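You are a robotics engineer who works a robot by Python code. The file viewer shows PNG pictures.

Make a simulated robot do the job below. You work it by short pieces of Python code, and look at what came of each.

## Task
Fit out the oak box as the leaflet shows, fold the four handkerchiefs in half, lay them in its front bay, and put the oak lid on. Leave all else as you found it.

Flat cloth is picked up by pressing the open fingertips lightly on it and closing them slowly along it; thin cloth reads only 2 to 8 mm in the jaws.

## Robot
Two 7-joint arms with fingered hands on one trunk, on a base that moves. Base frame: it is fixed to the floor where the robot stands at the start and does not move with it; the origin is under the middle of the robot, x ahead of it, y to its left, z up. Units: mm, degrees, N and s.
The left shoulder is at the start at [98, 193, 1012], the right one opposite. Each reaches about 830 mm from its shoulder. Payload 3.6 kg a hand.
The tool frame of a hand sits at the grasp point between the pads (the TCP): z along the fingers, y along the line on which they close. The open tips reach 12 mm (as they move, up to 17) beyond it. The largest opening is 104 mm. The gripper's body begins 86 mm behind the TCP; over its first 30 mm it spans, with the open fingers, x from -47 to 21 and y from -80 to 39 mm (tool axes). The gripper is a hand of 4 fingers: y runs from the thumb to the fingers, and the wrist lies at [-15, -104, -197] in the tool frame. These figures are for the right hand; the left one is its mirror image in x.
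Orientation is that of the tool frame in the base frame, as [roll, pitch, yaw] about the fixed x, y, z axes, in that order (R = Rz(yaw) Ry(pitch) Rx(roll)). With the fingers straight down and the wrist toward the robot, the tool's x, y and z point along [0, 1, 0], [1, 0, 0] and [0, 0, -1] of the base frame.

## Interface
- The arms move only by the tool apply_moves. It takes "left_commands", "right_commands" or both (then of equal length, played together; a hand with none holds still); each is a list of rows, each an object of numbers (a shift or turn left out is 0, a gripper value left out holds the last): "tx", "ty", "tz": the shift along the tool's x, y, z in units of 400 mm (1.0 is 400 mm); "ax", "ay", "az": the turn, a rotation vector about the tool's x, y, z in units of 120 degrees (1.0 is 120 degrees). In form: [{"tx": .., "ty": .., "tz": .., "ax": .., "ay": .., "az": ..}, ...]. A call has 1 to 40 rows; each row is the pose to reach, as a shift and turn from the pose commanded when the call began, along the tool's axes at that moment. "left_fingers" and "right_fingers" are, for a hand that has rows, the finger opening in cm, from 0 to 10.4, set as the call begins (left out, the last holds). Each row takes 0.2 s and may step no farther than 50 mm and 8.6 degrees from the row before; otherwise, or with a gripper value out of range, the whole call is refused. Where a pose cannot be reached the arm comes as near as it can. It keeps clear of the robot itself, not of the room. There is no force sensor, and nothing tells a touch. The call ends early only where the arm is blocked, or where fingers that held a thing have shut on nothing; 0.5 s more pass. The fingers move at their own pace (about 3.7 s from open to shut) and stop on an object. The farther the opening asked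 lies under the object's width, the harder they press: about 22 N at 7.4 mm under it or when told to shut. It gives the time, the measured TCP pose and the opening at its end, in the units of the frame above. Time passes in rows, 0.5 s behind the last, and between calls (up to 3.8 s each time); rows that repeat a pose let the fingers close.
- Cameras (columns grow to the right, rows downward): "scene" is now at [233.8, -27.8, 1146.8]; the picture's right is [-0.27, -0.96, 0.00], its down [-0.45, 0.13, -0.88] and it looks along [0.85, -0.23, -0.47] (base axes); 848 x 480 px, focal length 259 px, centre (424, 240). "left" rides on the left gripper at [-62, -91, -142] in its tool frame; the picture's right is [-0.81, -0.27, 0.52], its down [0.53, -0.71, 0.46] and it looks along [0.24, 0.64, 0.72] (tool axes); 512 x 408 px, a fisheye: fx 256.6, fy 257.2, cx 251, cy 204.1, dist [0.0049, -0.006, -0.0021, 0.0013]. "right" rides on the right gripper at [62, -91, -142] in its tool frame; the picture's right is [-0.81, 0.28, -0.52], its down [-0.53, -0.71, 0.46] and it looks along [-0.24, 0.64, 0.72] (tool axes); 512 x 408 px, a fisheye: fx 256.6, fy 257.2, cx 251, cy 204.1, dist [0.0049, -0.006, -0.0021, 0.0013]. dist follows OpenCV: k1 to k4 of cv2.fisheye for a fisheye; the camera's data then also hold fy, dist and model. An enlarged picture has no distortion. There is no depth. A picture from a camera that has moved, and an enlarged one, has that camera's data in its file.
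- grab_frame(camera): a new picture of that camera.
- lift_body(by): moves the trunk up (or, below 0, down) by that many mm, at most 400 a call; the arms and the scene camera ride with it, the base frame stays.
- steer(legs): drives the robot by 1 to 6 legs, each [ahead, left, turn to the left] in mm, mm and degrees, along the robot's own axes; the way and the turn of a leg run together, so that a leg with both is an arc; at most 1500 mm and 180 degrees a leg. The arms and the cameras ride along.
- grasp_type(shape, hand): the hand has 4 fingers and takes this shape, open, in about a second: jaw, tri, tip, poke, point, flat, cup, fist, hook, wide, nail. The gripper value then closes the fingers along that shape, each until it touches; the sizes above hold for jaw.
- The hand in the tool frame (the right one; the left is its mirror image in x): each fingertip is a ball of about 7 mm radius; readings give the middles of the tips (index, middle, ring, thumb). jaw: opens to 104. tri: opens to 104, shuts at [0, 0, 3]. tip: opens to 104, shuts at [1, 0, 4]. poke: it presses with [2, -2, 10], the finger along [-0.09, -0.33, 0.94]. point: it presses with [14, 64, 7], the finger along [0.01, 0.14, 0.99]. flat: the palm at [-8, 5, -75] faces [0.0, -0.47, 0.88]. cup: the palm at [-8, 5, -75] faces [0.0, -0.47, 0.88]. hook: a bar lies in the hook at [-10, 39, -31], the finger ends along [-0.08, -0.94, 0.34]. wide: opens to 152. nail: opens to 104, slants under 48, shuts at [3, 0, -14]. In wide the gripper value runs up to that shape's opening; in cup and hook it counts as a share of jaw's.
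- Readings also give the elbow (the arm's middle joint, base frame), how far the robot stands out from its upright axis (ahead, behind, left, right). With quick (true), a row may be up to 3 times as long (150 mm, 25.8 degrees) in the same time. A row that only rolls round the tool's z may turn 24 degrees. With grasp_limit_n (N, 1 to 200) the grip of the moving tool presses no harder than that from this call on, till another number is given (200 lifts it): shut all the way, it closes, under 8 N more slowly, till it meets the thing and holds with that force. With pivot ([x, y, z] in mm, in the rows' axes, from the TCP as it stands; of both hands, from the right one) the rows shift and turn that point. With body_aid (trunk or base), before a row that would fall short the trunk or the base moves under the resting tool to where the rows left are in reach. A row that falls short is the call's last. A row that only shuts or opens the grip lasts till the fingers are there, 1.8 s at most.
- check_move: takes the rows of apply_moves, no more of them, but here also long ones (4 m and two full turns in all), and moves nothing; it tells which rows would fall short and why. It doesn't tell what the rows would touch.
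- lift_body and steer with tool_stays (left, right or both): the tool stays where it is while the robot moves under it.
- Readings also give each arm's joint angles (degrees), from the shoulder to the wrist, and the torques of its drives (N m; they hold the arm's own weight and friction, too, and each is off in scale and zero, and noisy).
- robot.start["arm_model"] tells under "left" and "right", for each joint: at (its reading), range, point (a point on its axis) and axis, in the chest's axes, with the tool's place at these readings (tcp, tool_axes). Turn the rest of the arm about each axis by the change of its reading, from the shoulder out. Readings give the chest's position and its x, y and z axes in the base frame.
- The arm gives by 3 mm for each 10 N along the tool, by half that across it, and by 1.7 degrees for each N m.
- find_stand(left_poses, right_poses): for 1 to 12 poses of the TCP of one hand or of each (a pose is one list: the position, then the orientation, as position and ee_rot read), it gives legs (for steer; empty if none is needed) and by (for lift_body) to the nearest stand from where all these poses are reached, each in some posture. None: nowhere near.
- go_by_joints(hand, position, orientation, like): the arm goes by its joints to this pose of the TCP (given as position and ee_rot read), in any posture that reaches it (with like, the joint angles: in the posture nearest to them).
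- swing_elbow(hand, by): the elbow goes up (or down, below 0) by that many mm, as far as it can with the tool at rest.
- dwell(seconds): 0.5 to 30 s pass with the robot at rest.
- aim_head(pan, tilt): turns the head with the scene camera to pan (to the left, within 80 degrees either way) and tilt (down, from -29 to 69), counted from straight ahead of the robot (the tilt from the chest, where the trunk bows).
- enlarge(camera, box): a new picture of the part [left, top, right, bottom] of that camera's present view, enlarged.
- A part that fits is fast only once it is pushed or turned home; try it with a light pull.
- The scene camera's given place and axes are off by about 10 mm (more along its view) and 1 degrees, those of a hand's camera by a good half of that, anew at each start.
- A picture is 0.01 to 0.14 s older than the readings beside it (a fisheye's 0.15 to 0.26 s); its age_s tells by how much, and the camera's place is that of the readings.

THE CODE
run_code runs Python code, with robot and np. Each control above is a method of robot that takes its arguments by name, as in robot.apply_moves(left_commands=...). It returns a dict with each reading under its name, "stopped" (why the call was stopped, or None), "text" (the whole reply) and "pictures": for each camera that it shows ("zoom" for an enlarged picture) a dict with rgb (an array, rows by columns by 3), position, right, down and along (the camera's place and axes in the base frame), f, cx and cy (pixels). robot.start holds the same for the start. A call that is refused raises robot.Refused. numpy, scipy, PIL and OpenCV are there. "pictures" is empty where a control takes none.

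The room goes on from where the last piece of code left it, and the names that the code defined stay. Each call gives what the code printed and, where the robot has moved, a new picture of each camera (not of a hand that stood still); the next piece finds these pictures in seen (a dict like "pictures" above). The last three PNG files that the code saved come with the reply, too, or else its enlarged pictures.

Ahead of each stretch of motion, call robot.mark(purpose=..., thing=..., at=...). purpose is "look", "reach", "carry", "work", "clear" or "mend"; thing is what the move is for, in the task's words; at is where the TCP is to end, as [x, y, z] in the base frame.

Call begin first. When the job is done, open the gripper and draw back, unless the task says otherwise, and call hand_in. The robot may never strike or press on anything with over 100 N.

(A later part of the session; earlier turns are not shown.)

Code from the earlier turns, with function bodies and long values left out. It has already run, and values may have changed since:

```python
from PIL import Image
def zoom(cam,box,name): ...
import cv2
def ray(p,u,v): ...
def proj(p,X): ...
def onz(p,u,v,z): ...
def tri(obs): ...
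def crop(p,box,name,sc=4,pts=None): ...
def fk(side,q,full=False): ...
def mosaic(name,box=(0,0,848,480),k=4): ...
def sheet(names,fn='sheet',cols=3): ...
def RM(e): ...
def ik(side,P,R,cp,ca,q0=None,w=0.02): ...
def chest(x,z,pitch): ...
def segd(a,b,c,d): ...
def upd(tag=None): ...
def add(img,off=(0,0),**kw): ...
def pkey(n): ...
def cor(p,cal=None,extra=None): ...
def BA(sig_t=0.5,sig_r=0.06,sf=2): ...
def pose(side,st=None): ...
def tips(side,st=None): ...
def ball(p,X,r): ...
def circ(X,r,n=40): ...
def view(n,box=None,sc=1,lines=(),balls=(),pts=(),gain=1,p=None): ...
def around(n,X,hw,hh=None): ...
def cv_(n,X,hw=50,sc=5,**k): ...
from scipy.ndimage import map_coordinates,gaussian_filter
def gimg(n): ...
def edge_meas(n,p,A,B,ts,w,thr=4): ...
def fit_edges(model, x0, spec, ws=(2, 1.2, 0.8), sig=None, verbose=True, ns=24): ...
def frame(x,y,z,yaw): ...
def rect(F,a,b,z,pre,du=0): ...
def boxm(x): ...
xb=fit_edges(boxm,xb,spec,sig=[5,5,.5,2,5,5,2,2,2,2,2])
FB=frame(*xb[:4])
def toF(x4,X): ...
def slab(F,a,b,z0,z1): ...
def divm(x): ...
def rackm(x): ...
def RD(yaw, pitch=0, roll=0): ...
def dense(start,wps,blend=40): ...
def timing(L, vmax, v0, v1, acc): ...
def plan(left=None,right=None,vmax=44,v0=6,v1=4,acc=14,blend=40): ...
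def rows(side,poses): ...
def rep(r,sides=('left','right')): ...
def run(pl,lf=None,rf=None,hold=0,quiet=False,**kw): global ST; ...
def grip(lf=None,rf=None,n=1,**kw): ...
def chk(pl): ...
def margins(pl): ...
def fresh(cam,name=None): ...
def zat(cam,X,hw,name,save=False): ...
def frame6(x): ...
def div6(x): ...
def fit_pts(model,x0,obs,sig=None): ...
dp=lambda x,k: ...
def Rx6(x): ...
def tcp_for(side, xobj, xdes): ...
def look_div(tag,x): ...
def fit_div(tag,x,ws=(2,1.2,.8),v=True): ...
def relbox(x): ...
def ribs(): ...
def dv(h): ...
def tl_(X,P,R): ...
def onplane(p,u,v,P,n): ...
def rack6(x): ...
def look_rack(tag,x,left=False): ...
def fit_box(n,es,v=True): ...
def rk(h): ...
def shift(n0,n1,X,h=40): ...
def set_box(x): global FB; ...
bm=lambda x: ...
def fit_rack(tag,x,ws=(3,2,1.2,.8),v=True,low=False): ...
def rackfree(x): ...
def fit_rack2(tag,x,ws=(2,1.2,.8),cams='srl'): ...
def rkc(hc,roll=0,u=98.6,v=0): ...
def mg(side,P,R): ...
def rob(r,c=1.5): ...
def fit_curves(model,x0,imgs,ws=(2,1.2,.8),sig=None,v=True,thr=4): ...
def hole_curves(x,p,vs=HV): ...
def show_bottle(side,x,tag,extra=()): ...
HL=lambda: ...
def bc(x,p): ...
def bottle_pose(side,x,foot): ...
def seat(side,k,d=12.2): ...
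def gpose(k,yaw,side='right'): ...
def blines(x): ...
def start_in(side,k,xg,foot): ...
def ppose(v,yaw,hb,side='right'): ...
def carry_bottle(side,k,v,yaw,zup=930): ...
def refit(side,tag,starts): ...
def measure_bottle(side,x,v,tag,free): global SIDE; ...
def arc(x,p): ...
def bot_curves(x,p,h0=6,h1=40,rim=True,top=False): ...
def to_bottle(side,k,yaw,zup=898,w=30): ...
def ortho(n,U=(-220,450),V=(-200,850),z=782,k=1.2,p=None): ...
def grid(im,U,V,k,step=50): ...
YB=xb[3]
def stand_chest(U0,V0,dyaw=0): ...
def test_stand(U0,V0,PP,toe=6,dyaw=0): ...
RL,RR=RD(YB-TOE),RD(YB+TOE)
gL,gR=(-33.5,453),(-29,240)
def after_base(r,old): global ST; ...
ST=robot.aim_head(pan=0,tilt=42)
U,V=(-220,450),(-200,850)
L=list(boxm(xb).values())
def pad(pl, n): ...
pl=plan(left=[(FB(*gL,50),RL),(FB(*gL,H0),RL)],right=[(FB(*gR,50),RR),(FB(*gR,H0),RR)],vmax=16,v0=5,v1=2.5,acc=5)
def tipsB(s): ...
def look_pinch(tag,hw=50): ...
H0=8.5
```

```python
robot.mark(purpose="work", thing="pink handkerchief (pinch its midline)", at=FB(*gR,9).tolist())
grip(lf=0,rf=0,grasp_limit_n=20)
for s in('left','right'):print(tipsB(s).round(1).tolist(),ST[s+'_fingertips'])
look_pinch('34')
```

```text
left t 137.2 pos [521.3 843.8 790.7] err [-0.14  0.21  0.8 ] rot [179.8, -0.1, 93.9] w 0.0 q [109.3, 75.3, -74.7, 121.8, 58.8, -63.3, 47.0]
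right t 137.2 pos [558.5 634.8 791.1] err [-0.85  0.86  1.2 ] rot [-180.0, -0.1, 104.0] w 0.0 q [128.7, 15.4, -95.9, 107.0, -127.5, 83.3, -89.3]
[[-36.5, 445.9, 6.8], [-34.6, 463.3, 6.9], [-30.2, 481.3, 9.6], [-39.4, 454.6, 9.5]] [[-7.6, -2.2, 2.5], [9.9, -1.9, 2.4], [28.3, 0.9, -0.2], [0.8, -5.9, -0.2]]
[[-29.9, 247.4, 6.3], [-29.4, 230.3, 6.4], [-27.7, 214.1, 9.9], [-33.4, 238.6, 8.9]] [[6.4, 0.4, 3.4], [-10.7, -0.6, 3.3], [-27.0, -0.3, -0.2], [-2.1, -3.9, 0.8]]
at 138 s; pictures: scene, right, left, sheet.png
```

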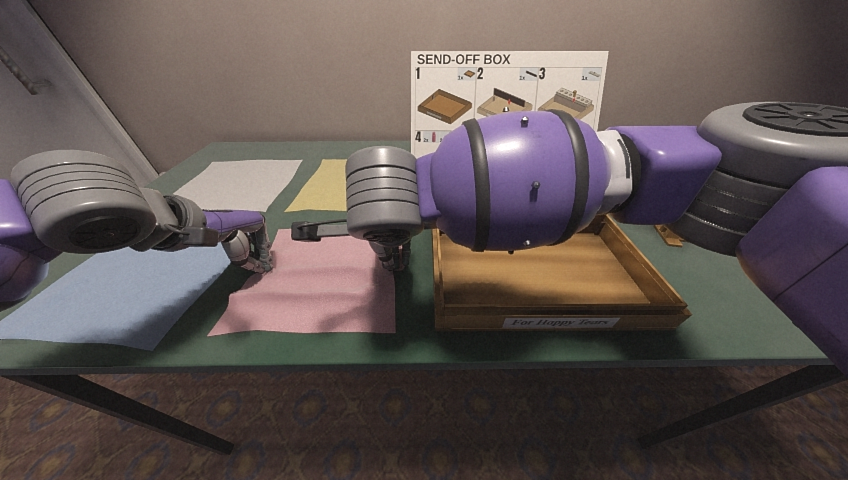

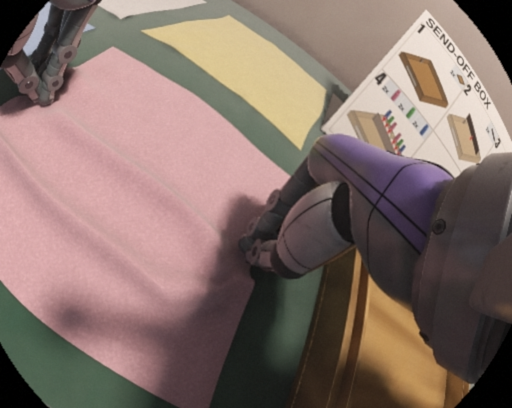

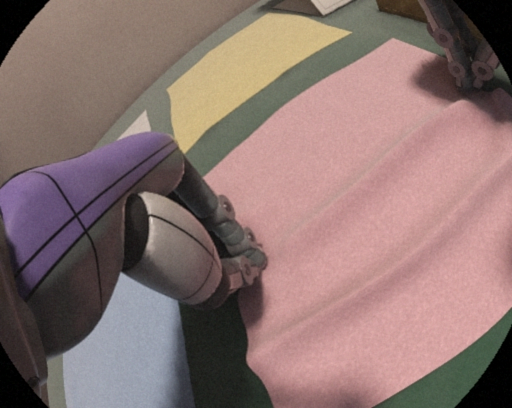

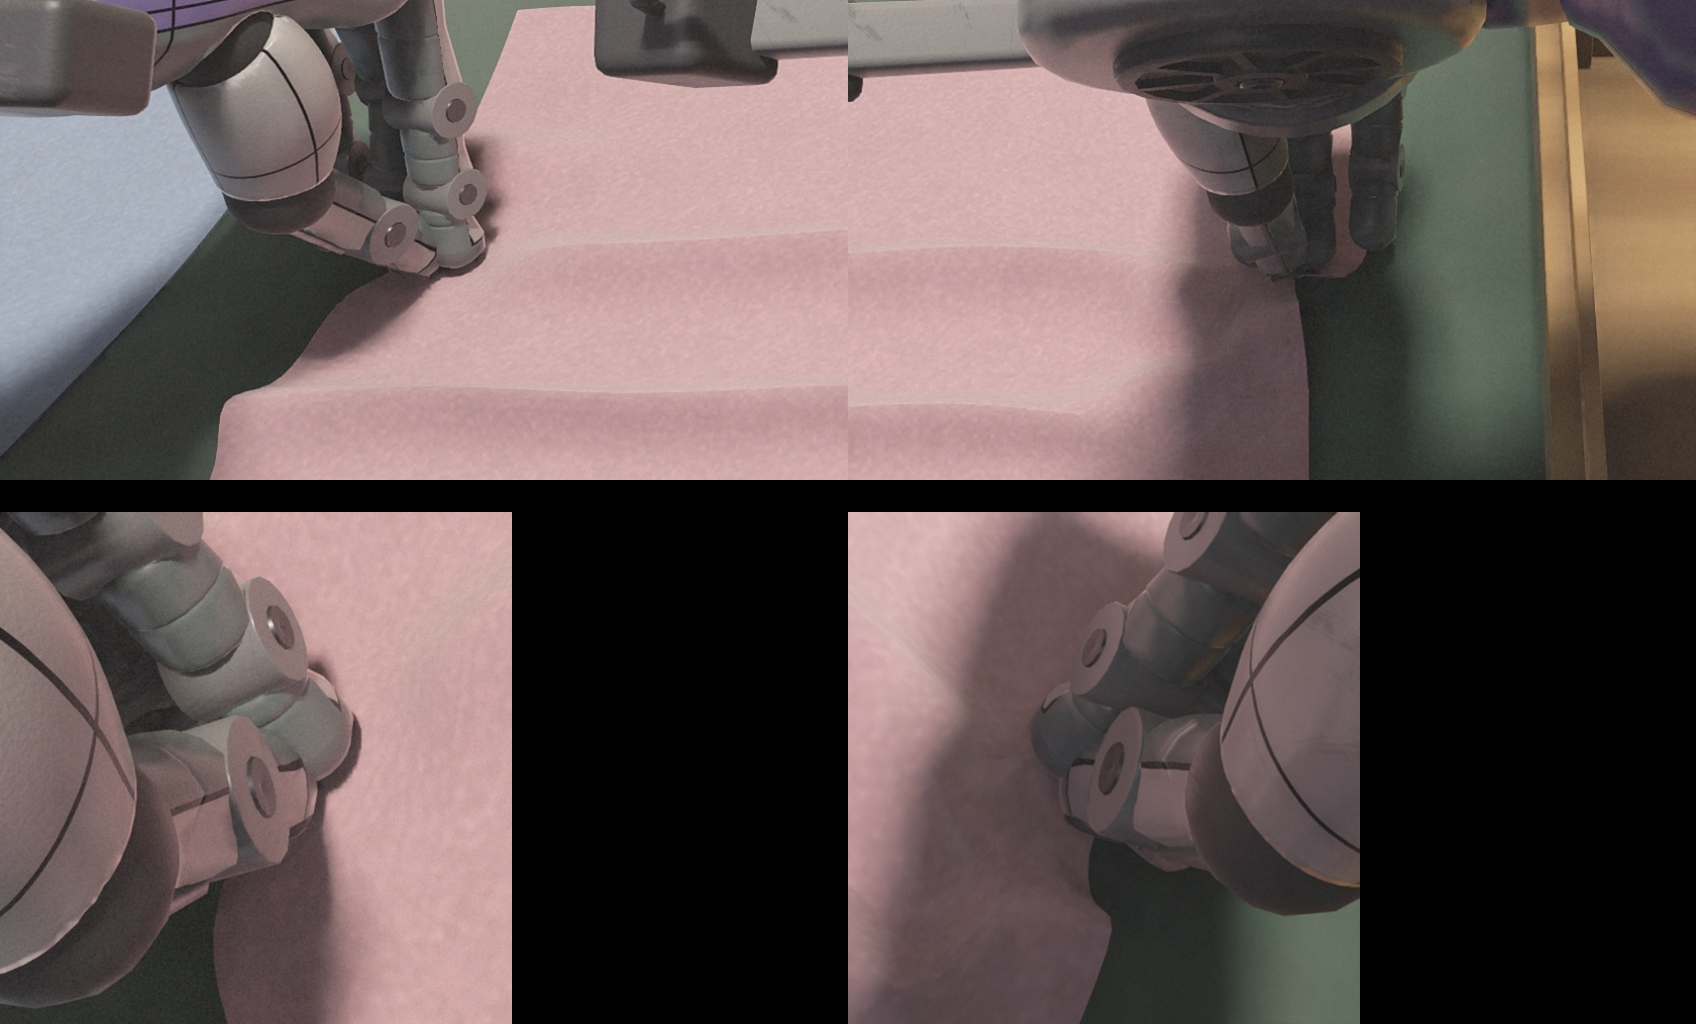

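```python
zat('right',pose('left')[0],28,'a1');zat('left',pose('right')[0],28,'a2');zat('left',pose('left')[0],28,'a3');zat('right',pose('right')[0],28,'a4')
sheet([view(n,gain=1.5) for n in('a1','a2','a3','a4')],cols=2)
mosaic('m34',(130,200,554,380))
U,V=(-200,130),(180,520)
Image.fromarray(grid(ortho('m34',U,V,k=3),U,V,3)).save('a.png')
```

```text
at 138 s; pictures: sheet.png, a.png
```

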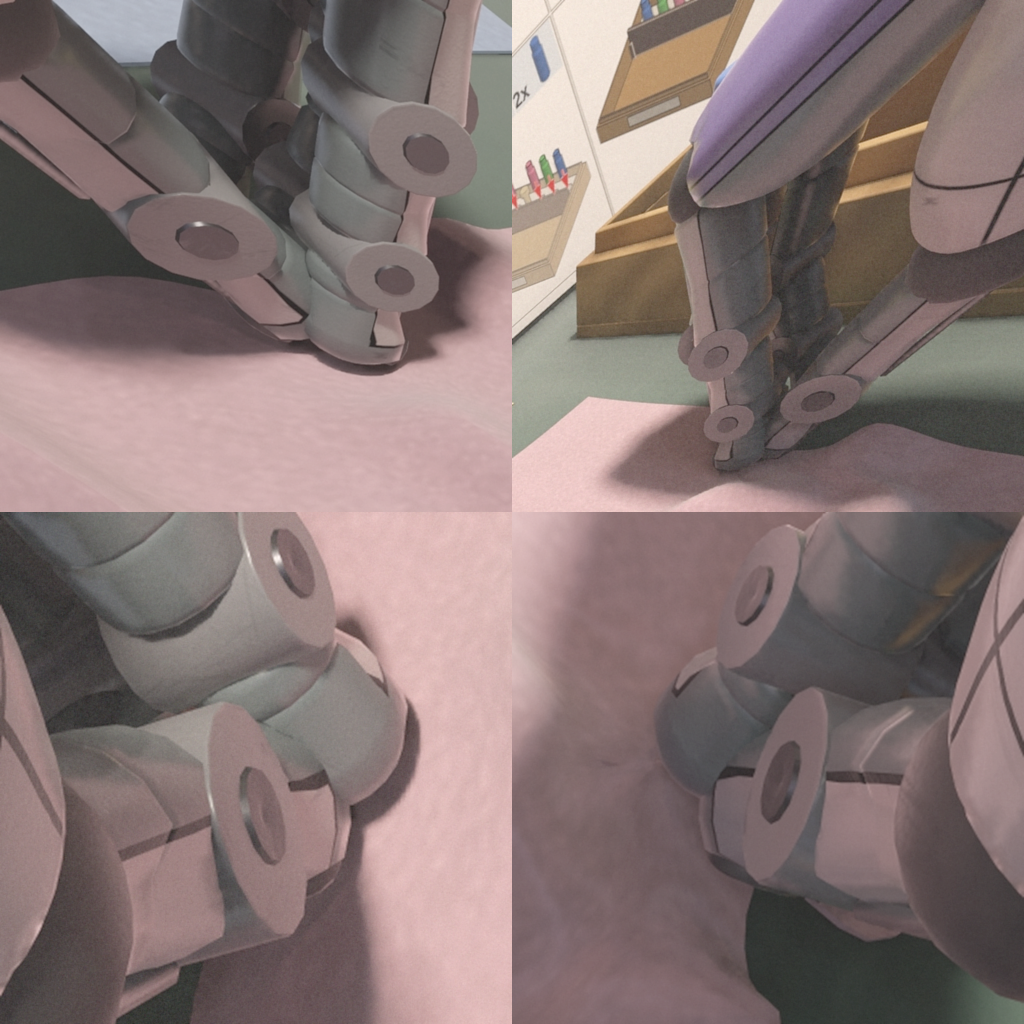

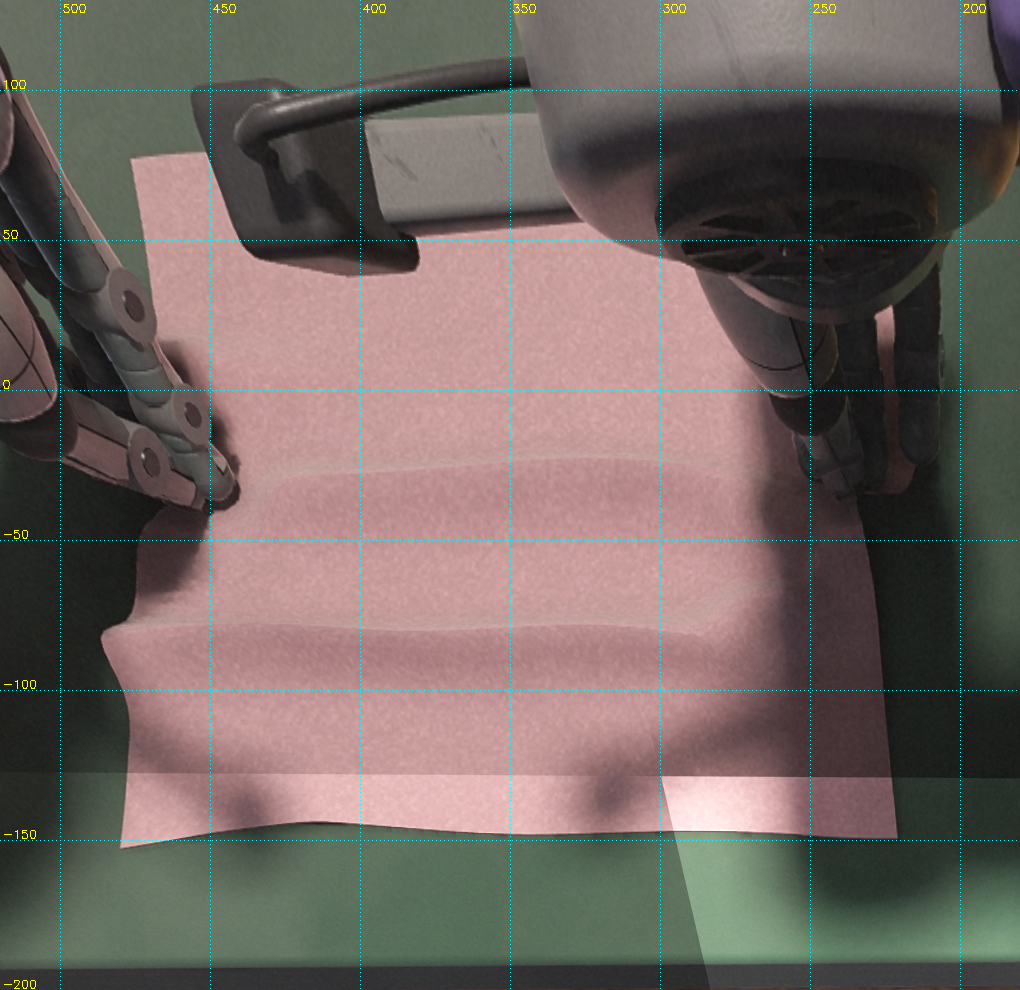

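```python
robot.mark(purpose="work", thing="pink handkerchief (fold by lifting its midline)", at=FB(*gR,180).tolist())
run(plan(left=[(FB(*gL,45),RL)],right=[(FB(*gR,45),RR)],vmax=14,v0=3,v1=6,acc=4))
look_pinch('35')
```

```text
left t 139.3 pos [521.  843.8 825.9] err [-0.44  0.21 -0.5 ] rot [179.9, -0.1, 93.9] w 2.4 q [112.6, 75.3, -71.4, 122.1, 63.9, -68.1, 44.8]
right t 139.3 pos [558.9 634.4 825.9] err [-0.45  0.46 -0.5 ] rot [-180.0, 0.0, 104.0] w 0.0 q [131.9, 15.6, -93.0, 107.2, -123.2, 85.4, -91.1]
at 139 s; pictures: scene, right, left, sheet.png
```

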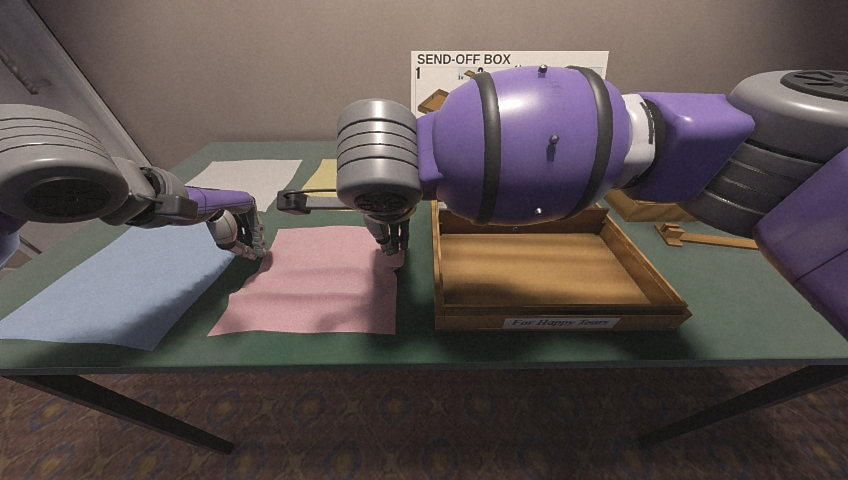

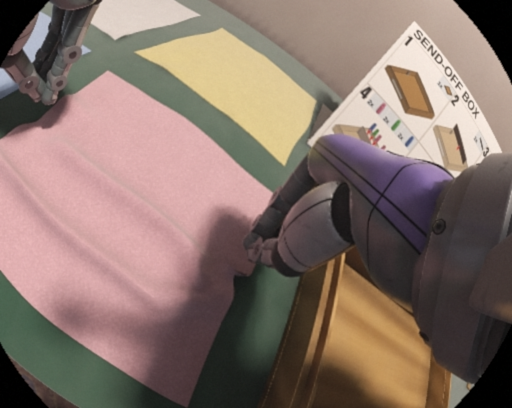

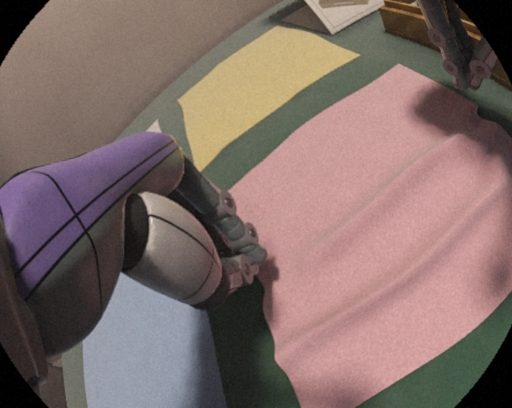

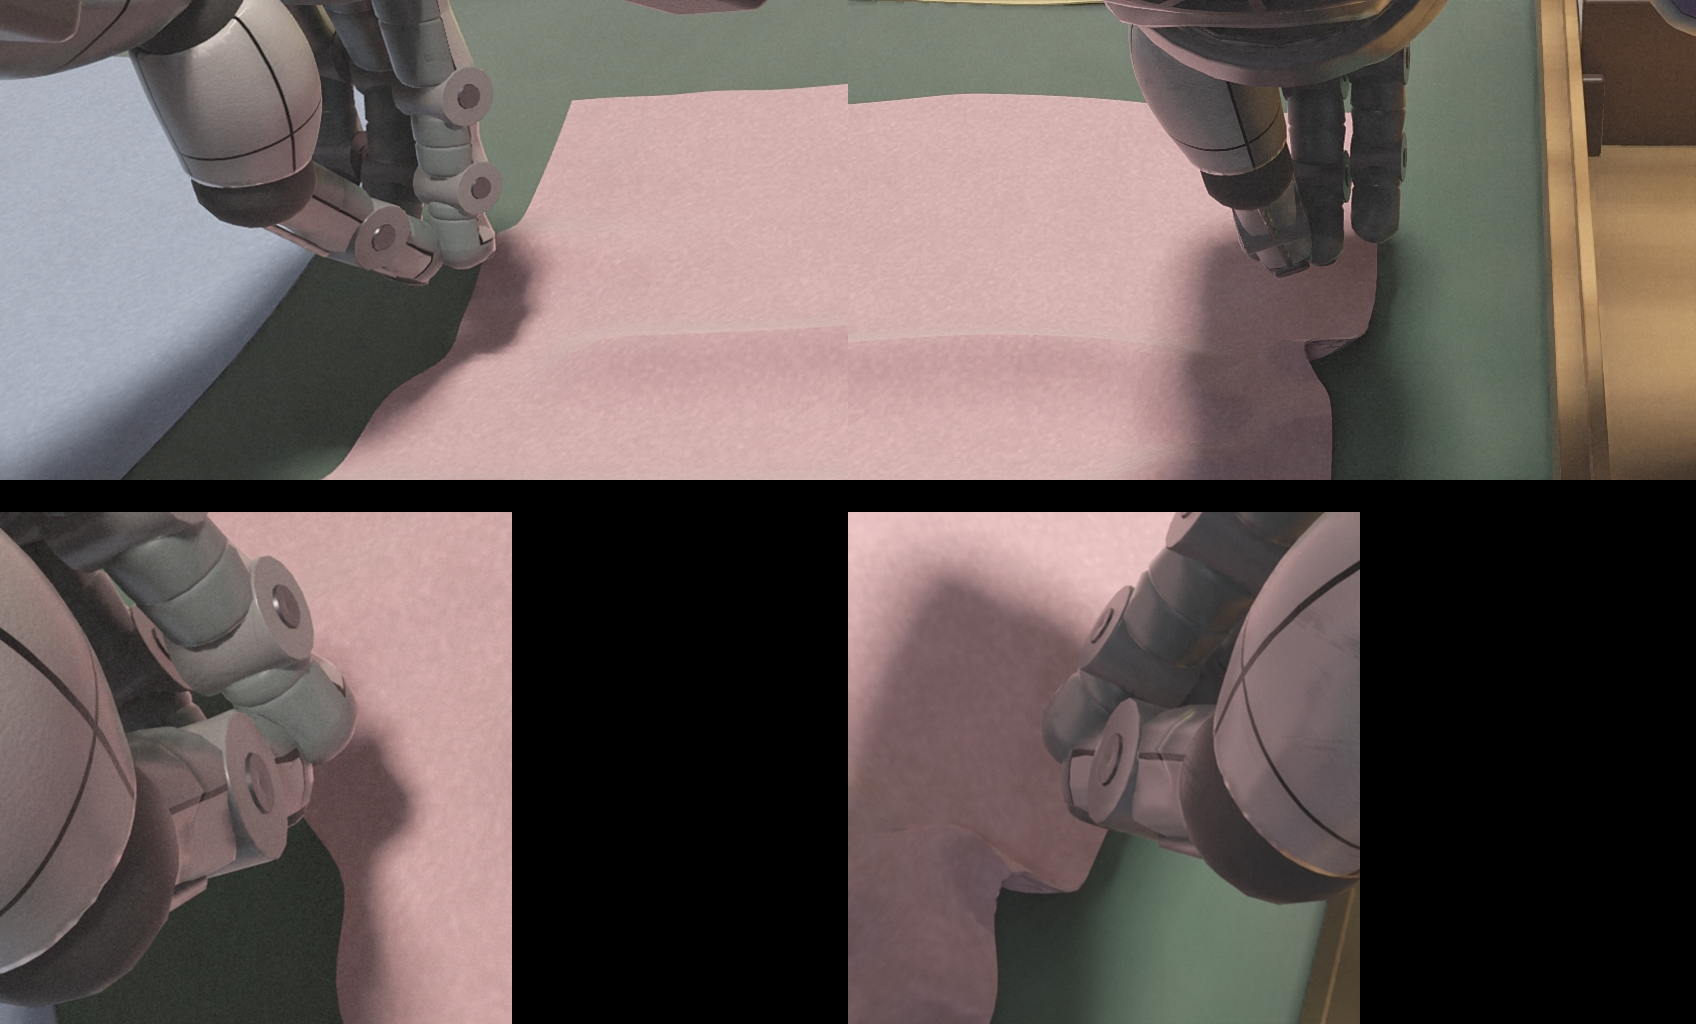

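```python
mosaic('m35',(130,200,554,380));fresh('left','l35');fresh('right','r35')
U,V=(-200,130),(180,520)
sheet([grid(ortho(n,U,V,k=2),U,V,2) for n in('m35','l35','r35')],fn='a',cols=3)
zat('right',FB(-60,460,5),50,'a1');zat('left',FB(-60,240,5),50,'a2');zat('left',FB(-70,430,5),70,'a3');zat('right',FB(-60,260,5),70,'a4')
sheet([view(n,gain=0.8) for n in('a1','a2','a3','a4')],cols=2)
for s in('left','right'):print(ST[s+'_fingertips'])
```

```text
[[-7.4, 1.7, 3.2], [11.1, 3.4, 2.9], [28.5, 2.7, 0.7], [1.0, -6.8, 0.2]]
[[4.9, 3.9, 3.4], [-11.5, 0.4, 3.0], [-26.7, 4.2, 0.3], [-2.3, -1.6, 1.9]]
at 139 s; pictures: sheet.png
```

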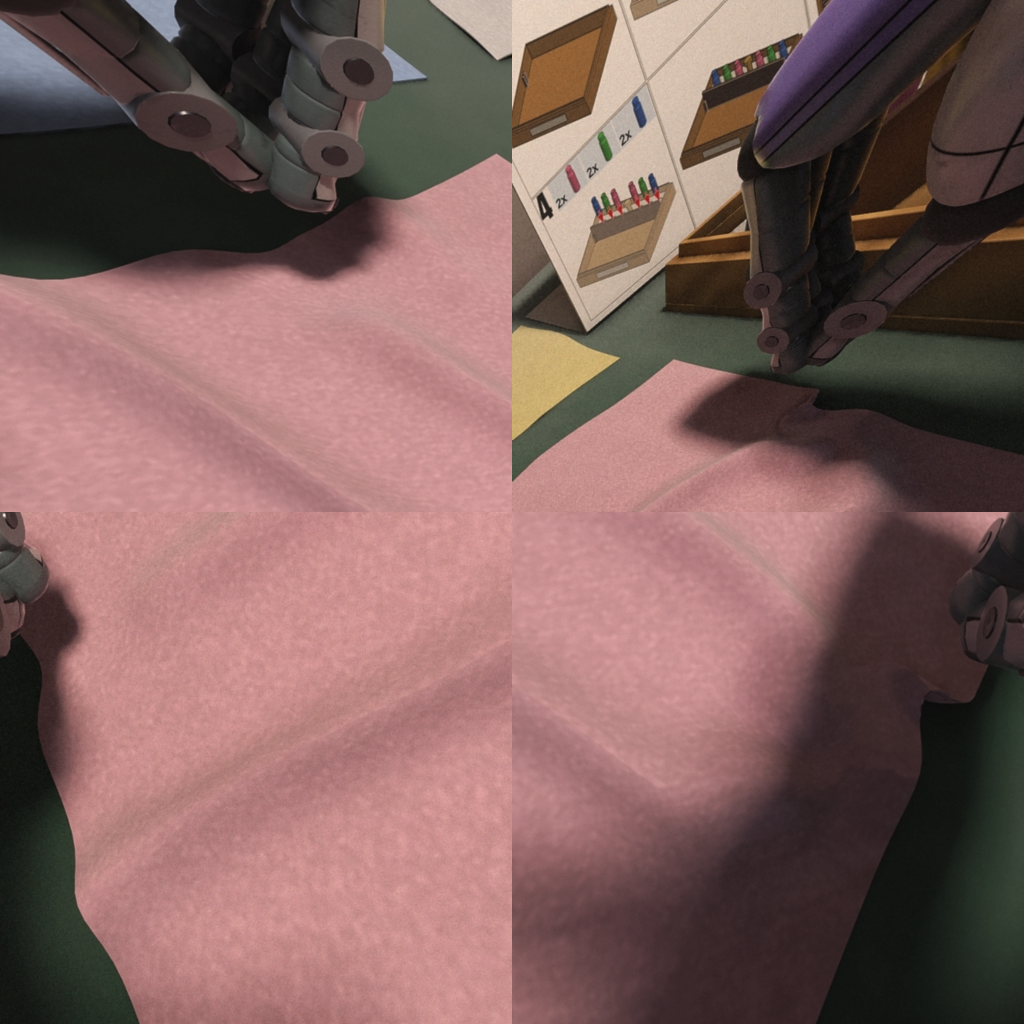

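```python
U,V=(-200,130),(180,520)
def enh(im):
    g=cv2.cvtColor(im,cv2.COLOR_RGB2GRAY).astype(np.float32);g=gaussian_filter(g,2);d=np.log(g+5)-gaussian_filter(np.log(g+5),25)
    return cv2.cvtColor(np.clip(128+d*900,0,255).astype(np.uint8),cv2.COLOR_GRAY2RGB)
o=[ortho(n,U,V,k=2.4) for n in('m35','r35')]
sheet([grid(o[0],U,V,2.4),grid(o[1],U,V,2.4),enh(o[0]),enh(o[1])],cols=2)
```

```text
at 139 s; pictures: sheet.png
```

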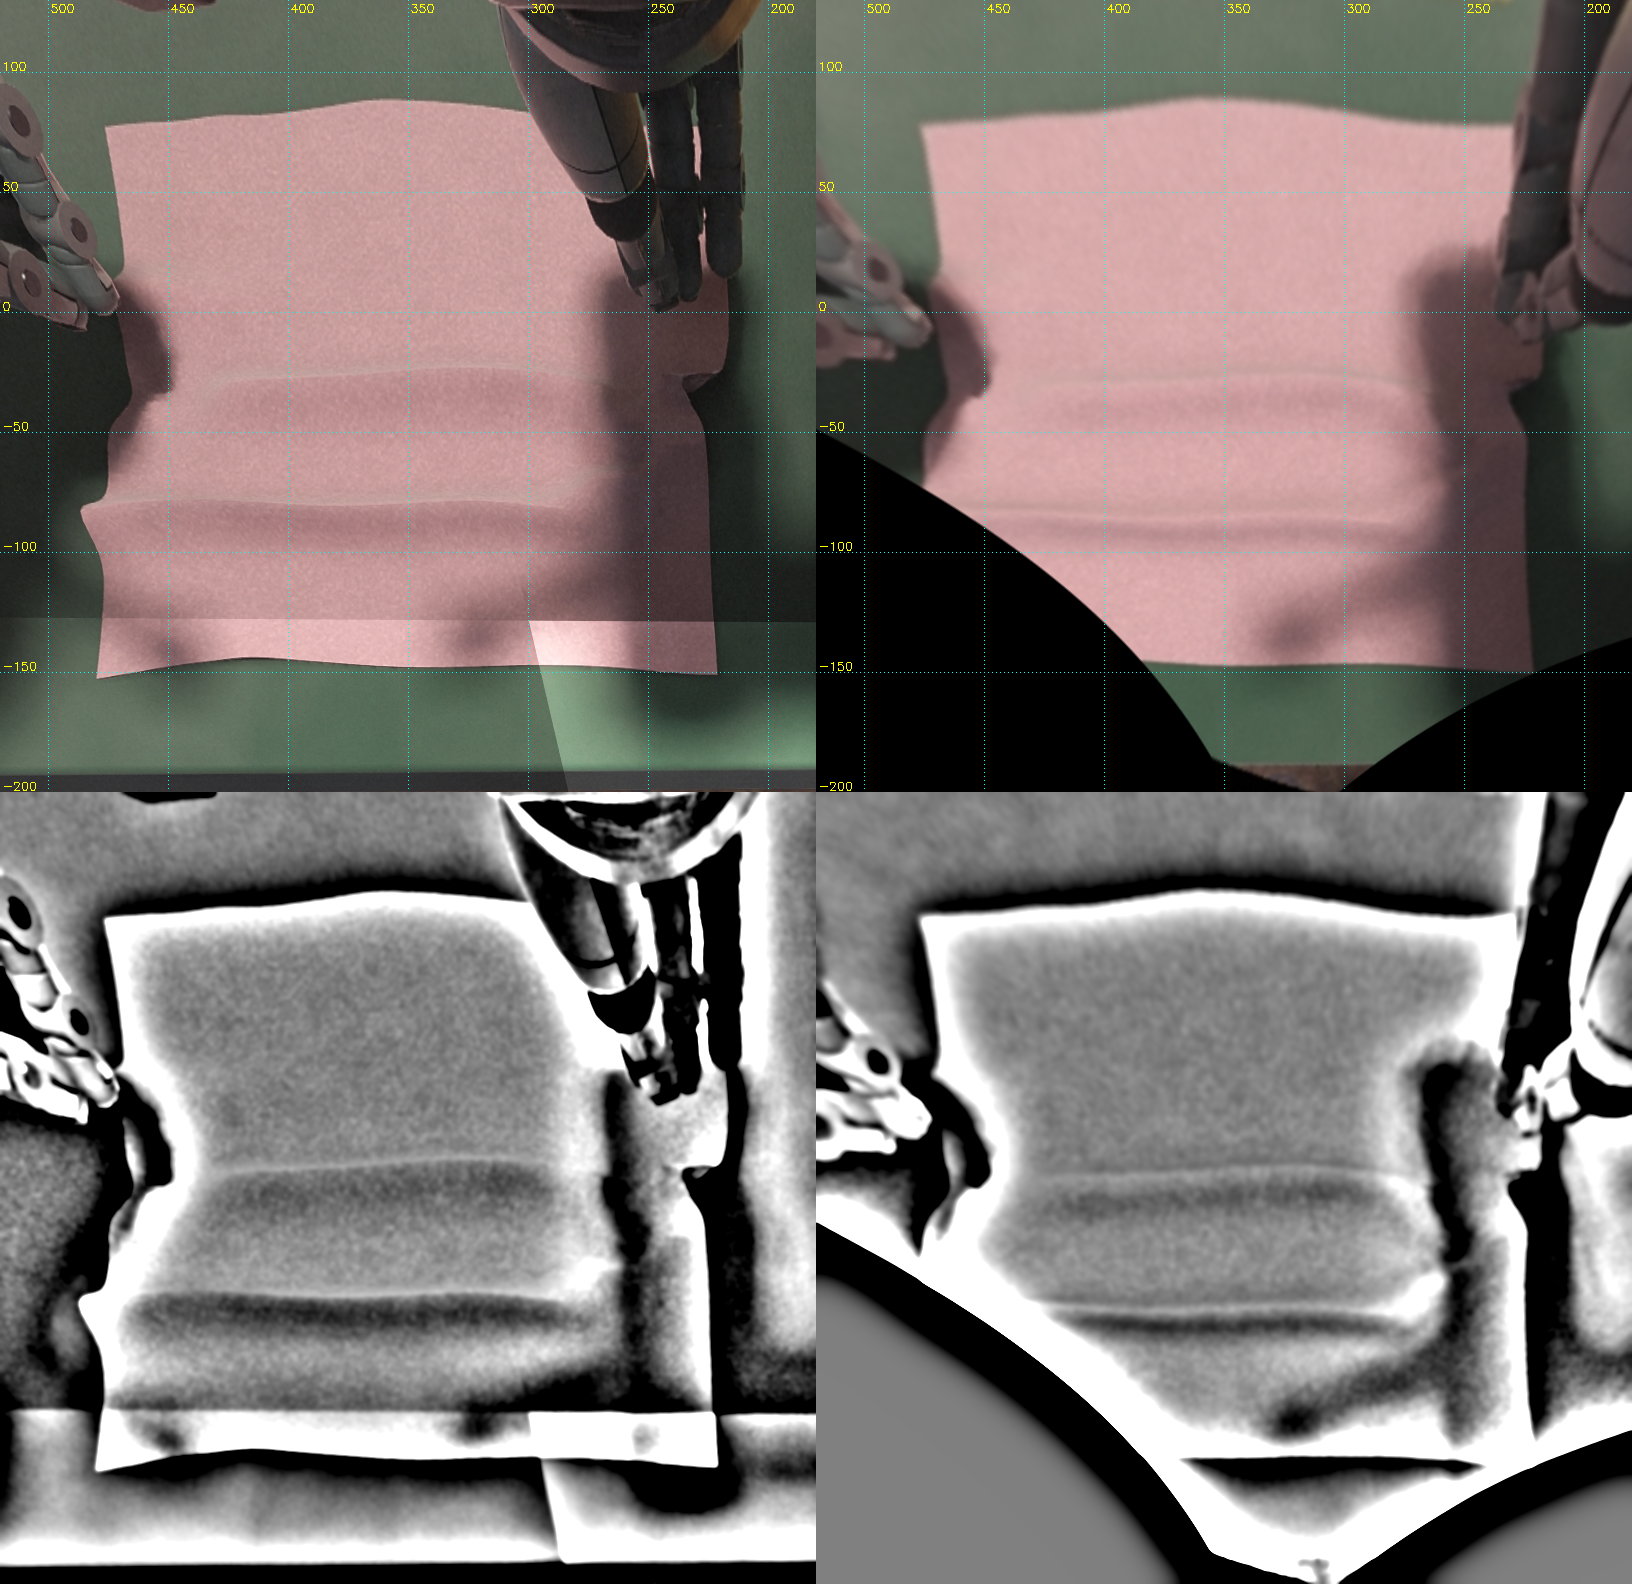

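```python
TOE=7;RL,RR=RD(YB-TOE),RD(YB+TOE)
gL,gR=(-36,440),(-35,256)
robot.mark(purpose="mend", thing="pink handkerchief", at=FB(*gR,10).tolist())
pl=plan(left=[(FB(*gL,40),RL),(FB(*gL,10.0),RL)],right=[(FB(*gR,40),RR),(FB(*gR,10.0),RR)],vmax=4.5,v0=3,v1=3,acc=3,blend=8);print(len(pl['left']))
run(pl,lf=66,rf=66)
for s in('left','right'):print(tipsB(s).round(1).tolist())
grip(lf=36,rf=36,grasp_limit_n=6)
for s in('left','right'):print(tipsB(s).round(1).tolist())
def look_pinch(tag,hw=45):
    N=[]
    for s in('left','right'):
        P=pose(s)[0];zat('scene',P,70,'s'+s[0]+tag);N.append('s'+s[0]+tag)
    for s,o in(('left','right'),('right','left')):
        P=pose(s)[0];zat(s,P,hw,s[0]+'p'+tag);zat(o,P,36,s[0]+'o'+tag)
    sheet([view(n,gain=1.2) for n in N],cols=2,fn='a');sheet([view(n+tag,gain=1.2) for n in('lp','lo','ro','rp')],cols=4,fn='b',)
    im=Image.open('b.png');im.resize((1696,424)).save('b.png');a=np.vstack([np.array(Image.open('a.png')),np.array(Image.open('b.png'))]);import os;os.remove('a.png');os.remove('b.png');Image.fromarray(a).save('sheet.png')
look_pinch('36')
```

```text
11
left t 141.8 pos [521.1 830.9 792. ] err [0.09 0.54 0.6 ] rot [179.7, -0.1, 91.9] w 65.3 q [111.6, 74.5, -76.9, 122.9, 59.0, -63.3, 47.1]
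right t 141.8 pos [550.8 649.2 791.9] err [-0.11  0.4   0.5 ] rot [-180.0, -0.1, 105.9] w 69.4 q [128.7, 13.2, -95.7, 106.2, -127.3, 83.1, -89.9]
[[2.9, 429.0, 7.3], [5.7, 446.6, 8.0], [8.3, 463.7, 11.8], [-76.4, 446.2, 8.0]]
[[4.3, 267.4, 6.7], [5.9, 250.1, 6.9], [9.7, 235.0, 10.8], [-76.5, 251.6, 6.2]]
left t 143.3 pos [521.  830.9 792. ] err [-0.01  0.54  0.6 ] rot [179.8, -0.1, 91.9] w 38.4 q [111.7, 74.5, -76.9, 122.9, 59.1, -63.3, 47.0]
right t 143.3 pos [550.7 649.  791.6] err [-0.21  0.2   0.2 ] rot [-180.0, -0.1, 106.0] w 32.3 q [128.7, 13.2, -95.7, 106.2, -127.3, 83.1, -89.9]
[[-11.5, 431.7, 7.2], [-6.3, 447.8, 7.5], [-8.5, 464.0, 10.3], [-58.3, 443.6, 8.9]]
[[-14.2, 265.3, 6.7], [-11.7, 247.7, 6.6], [-12.5, 232.0, 10.7], [-54.3, 254.8, 8.0]]
at 145 s; pictures: scene, right, left, sheet.png
```

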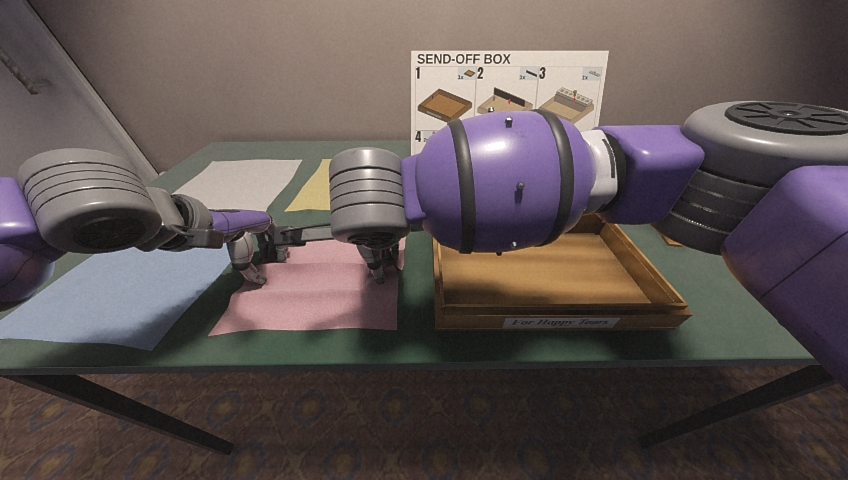

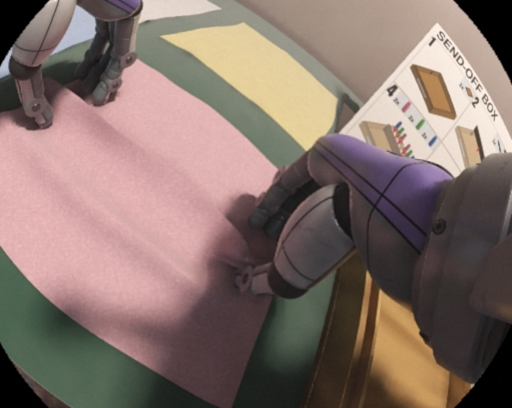

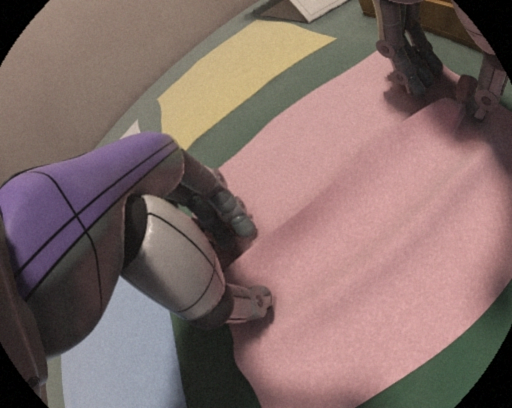

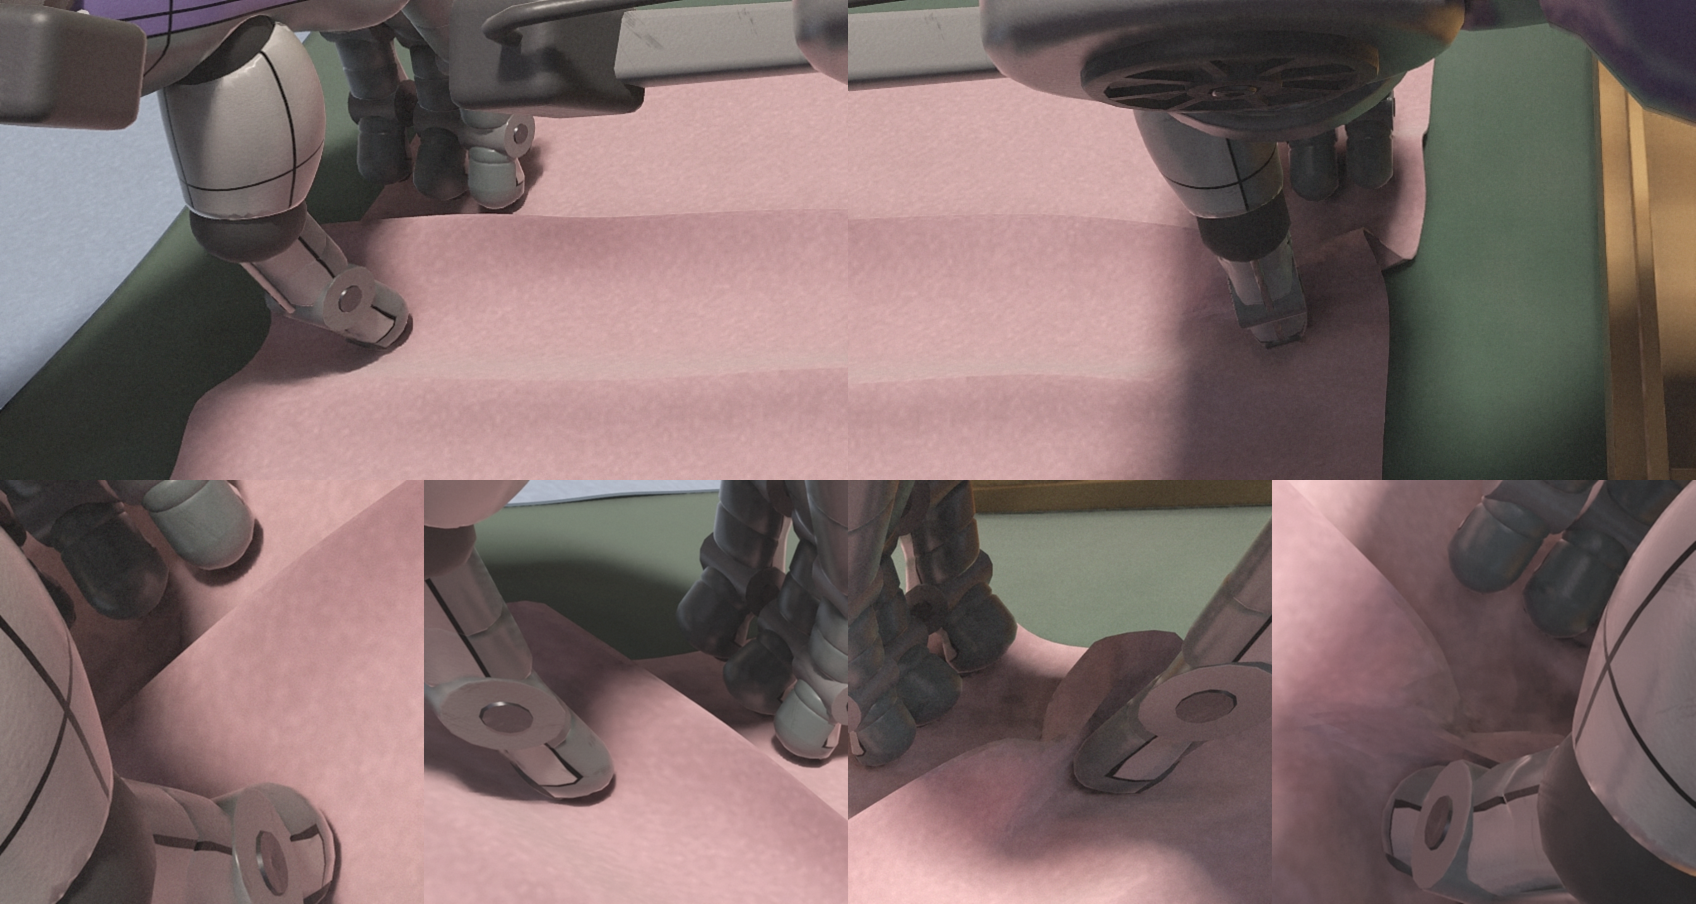

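```python
grip(lf=14,rf=14,grasp_limit_n=6)
for s in('left','right'):print(tipsB(s).round(1).tolist())
look_pinch('37')
```

```text
left t 146.0 pos [521.  830.8 791.6] err [-0.01  0.44  0.2 ] rot [179.8, -0.1, 91.9] w 19.7 q [111.6, 74.5, -77.0, 123.0, 59.0, -63.3, 47.1]
right t 146.0 pos [550.4 649.  791.4] err [-0.51  0.2   0.  ] rot [-179.9, 0.0, 106.0] w 14.3 q [128.7, 13.3, -95.7, 106.3, -127.3, 83.1, -89.9]
[[-22.7, 431.9, 7.5], [-18.1, 448.0, 7.3], [-20.2, 466.0, 10.8], [-45.3, 441.1, 9.1]]
[[-24.8, 264.0, 7.7], [-22.3, 246.5, 7.8], [-22.2, 231.3, 10.1], [-44.7, 255.8, 8.9]]
at 146 s; pictures: scene, right, left, sheet.png
```

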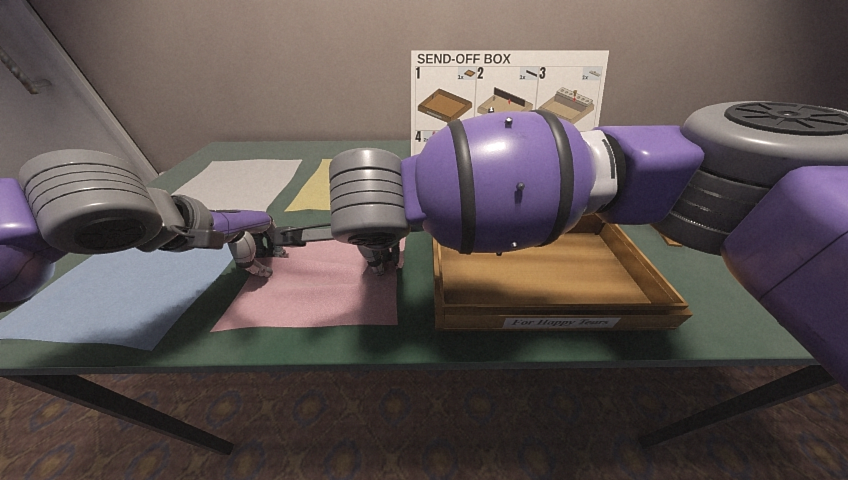

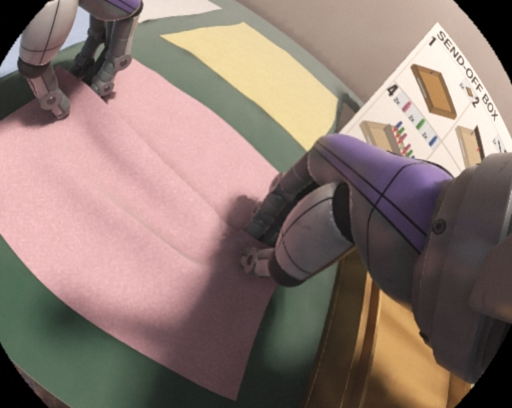

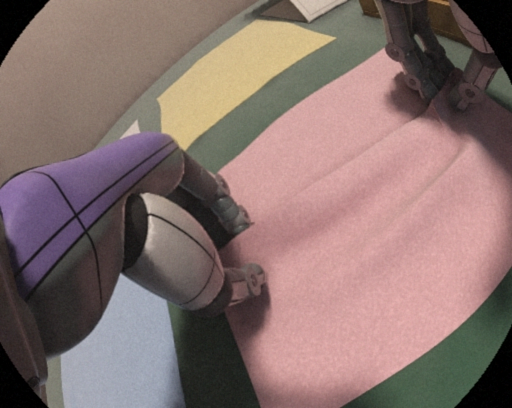

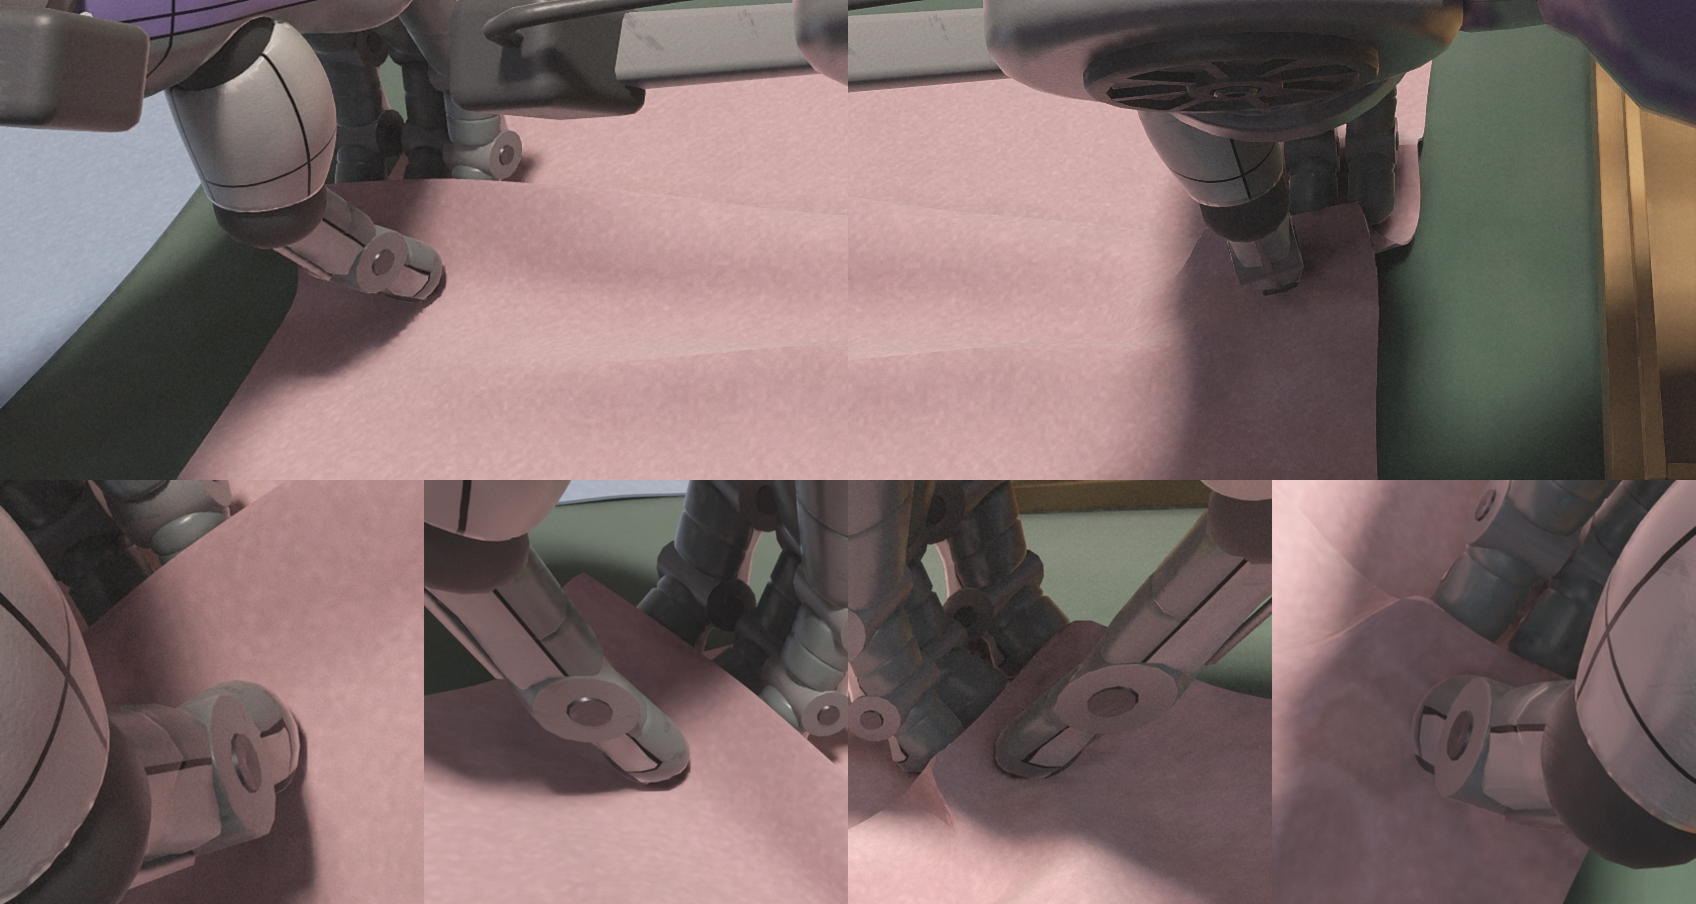

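```python
grip(lf=0,rf=0,grasp_limit_n=6)
for s in('left','right'):print(ST[s+'_fingertips'])
look_pinch('38')
```

```text
left t 146.7 pos [520.9 830.9 791.6] err [-0.11  0.54  0.2 ] rot [179.8, -0.1, 91.9] w 13.3 q [111.6, 74.5, -76.9, 122.9, 59.0, -63.3, 47.1]
right t 146.7 pos [550.5 649.1 791.8] err [-0.41  0.3   0.4 ] rot [-179.9, -0.1, 106.0] w 9.9 q [128.7, 13.2, -95.7, 106.2, -127.3, 83.1, -89.9]
[[-5.9, 11.2, 3.5], [10.8, 14.5, 3.5], [27.1, 10.7, 0.1], [-0.9, -7.2, 0.4]]
[[5.8, 8.9, 3.8], [-10.9, 9.4, 3.4], [-27.3, 7.2, 0.0], [0.7, -7.4, 0.2]]
at 147 s; pictures: scene, right, left, sheet.png
```

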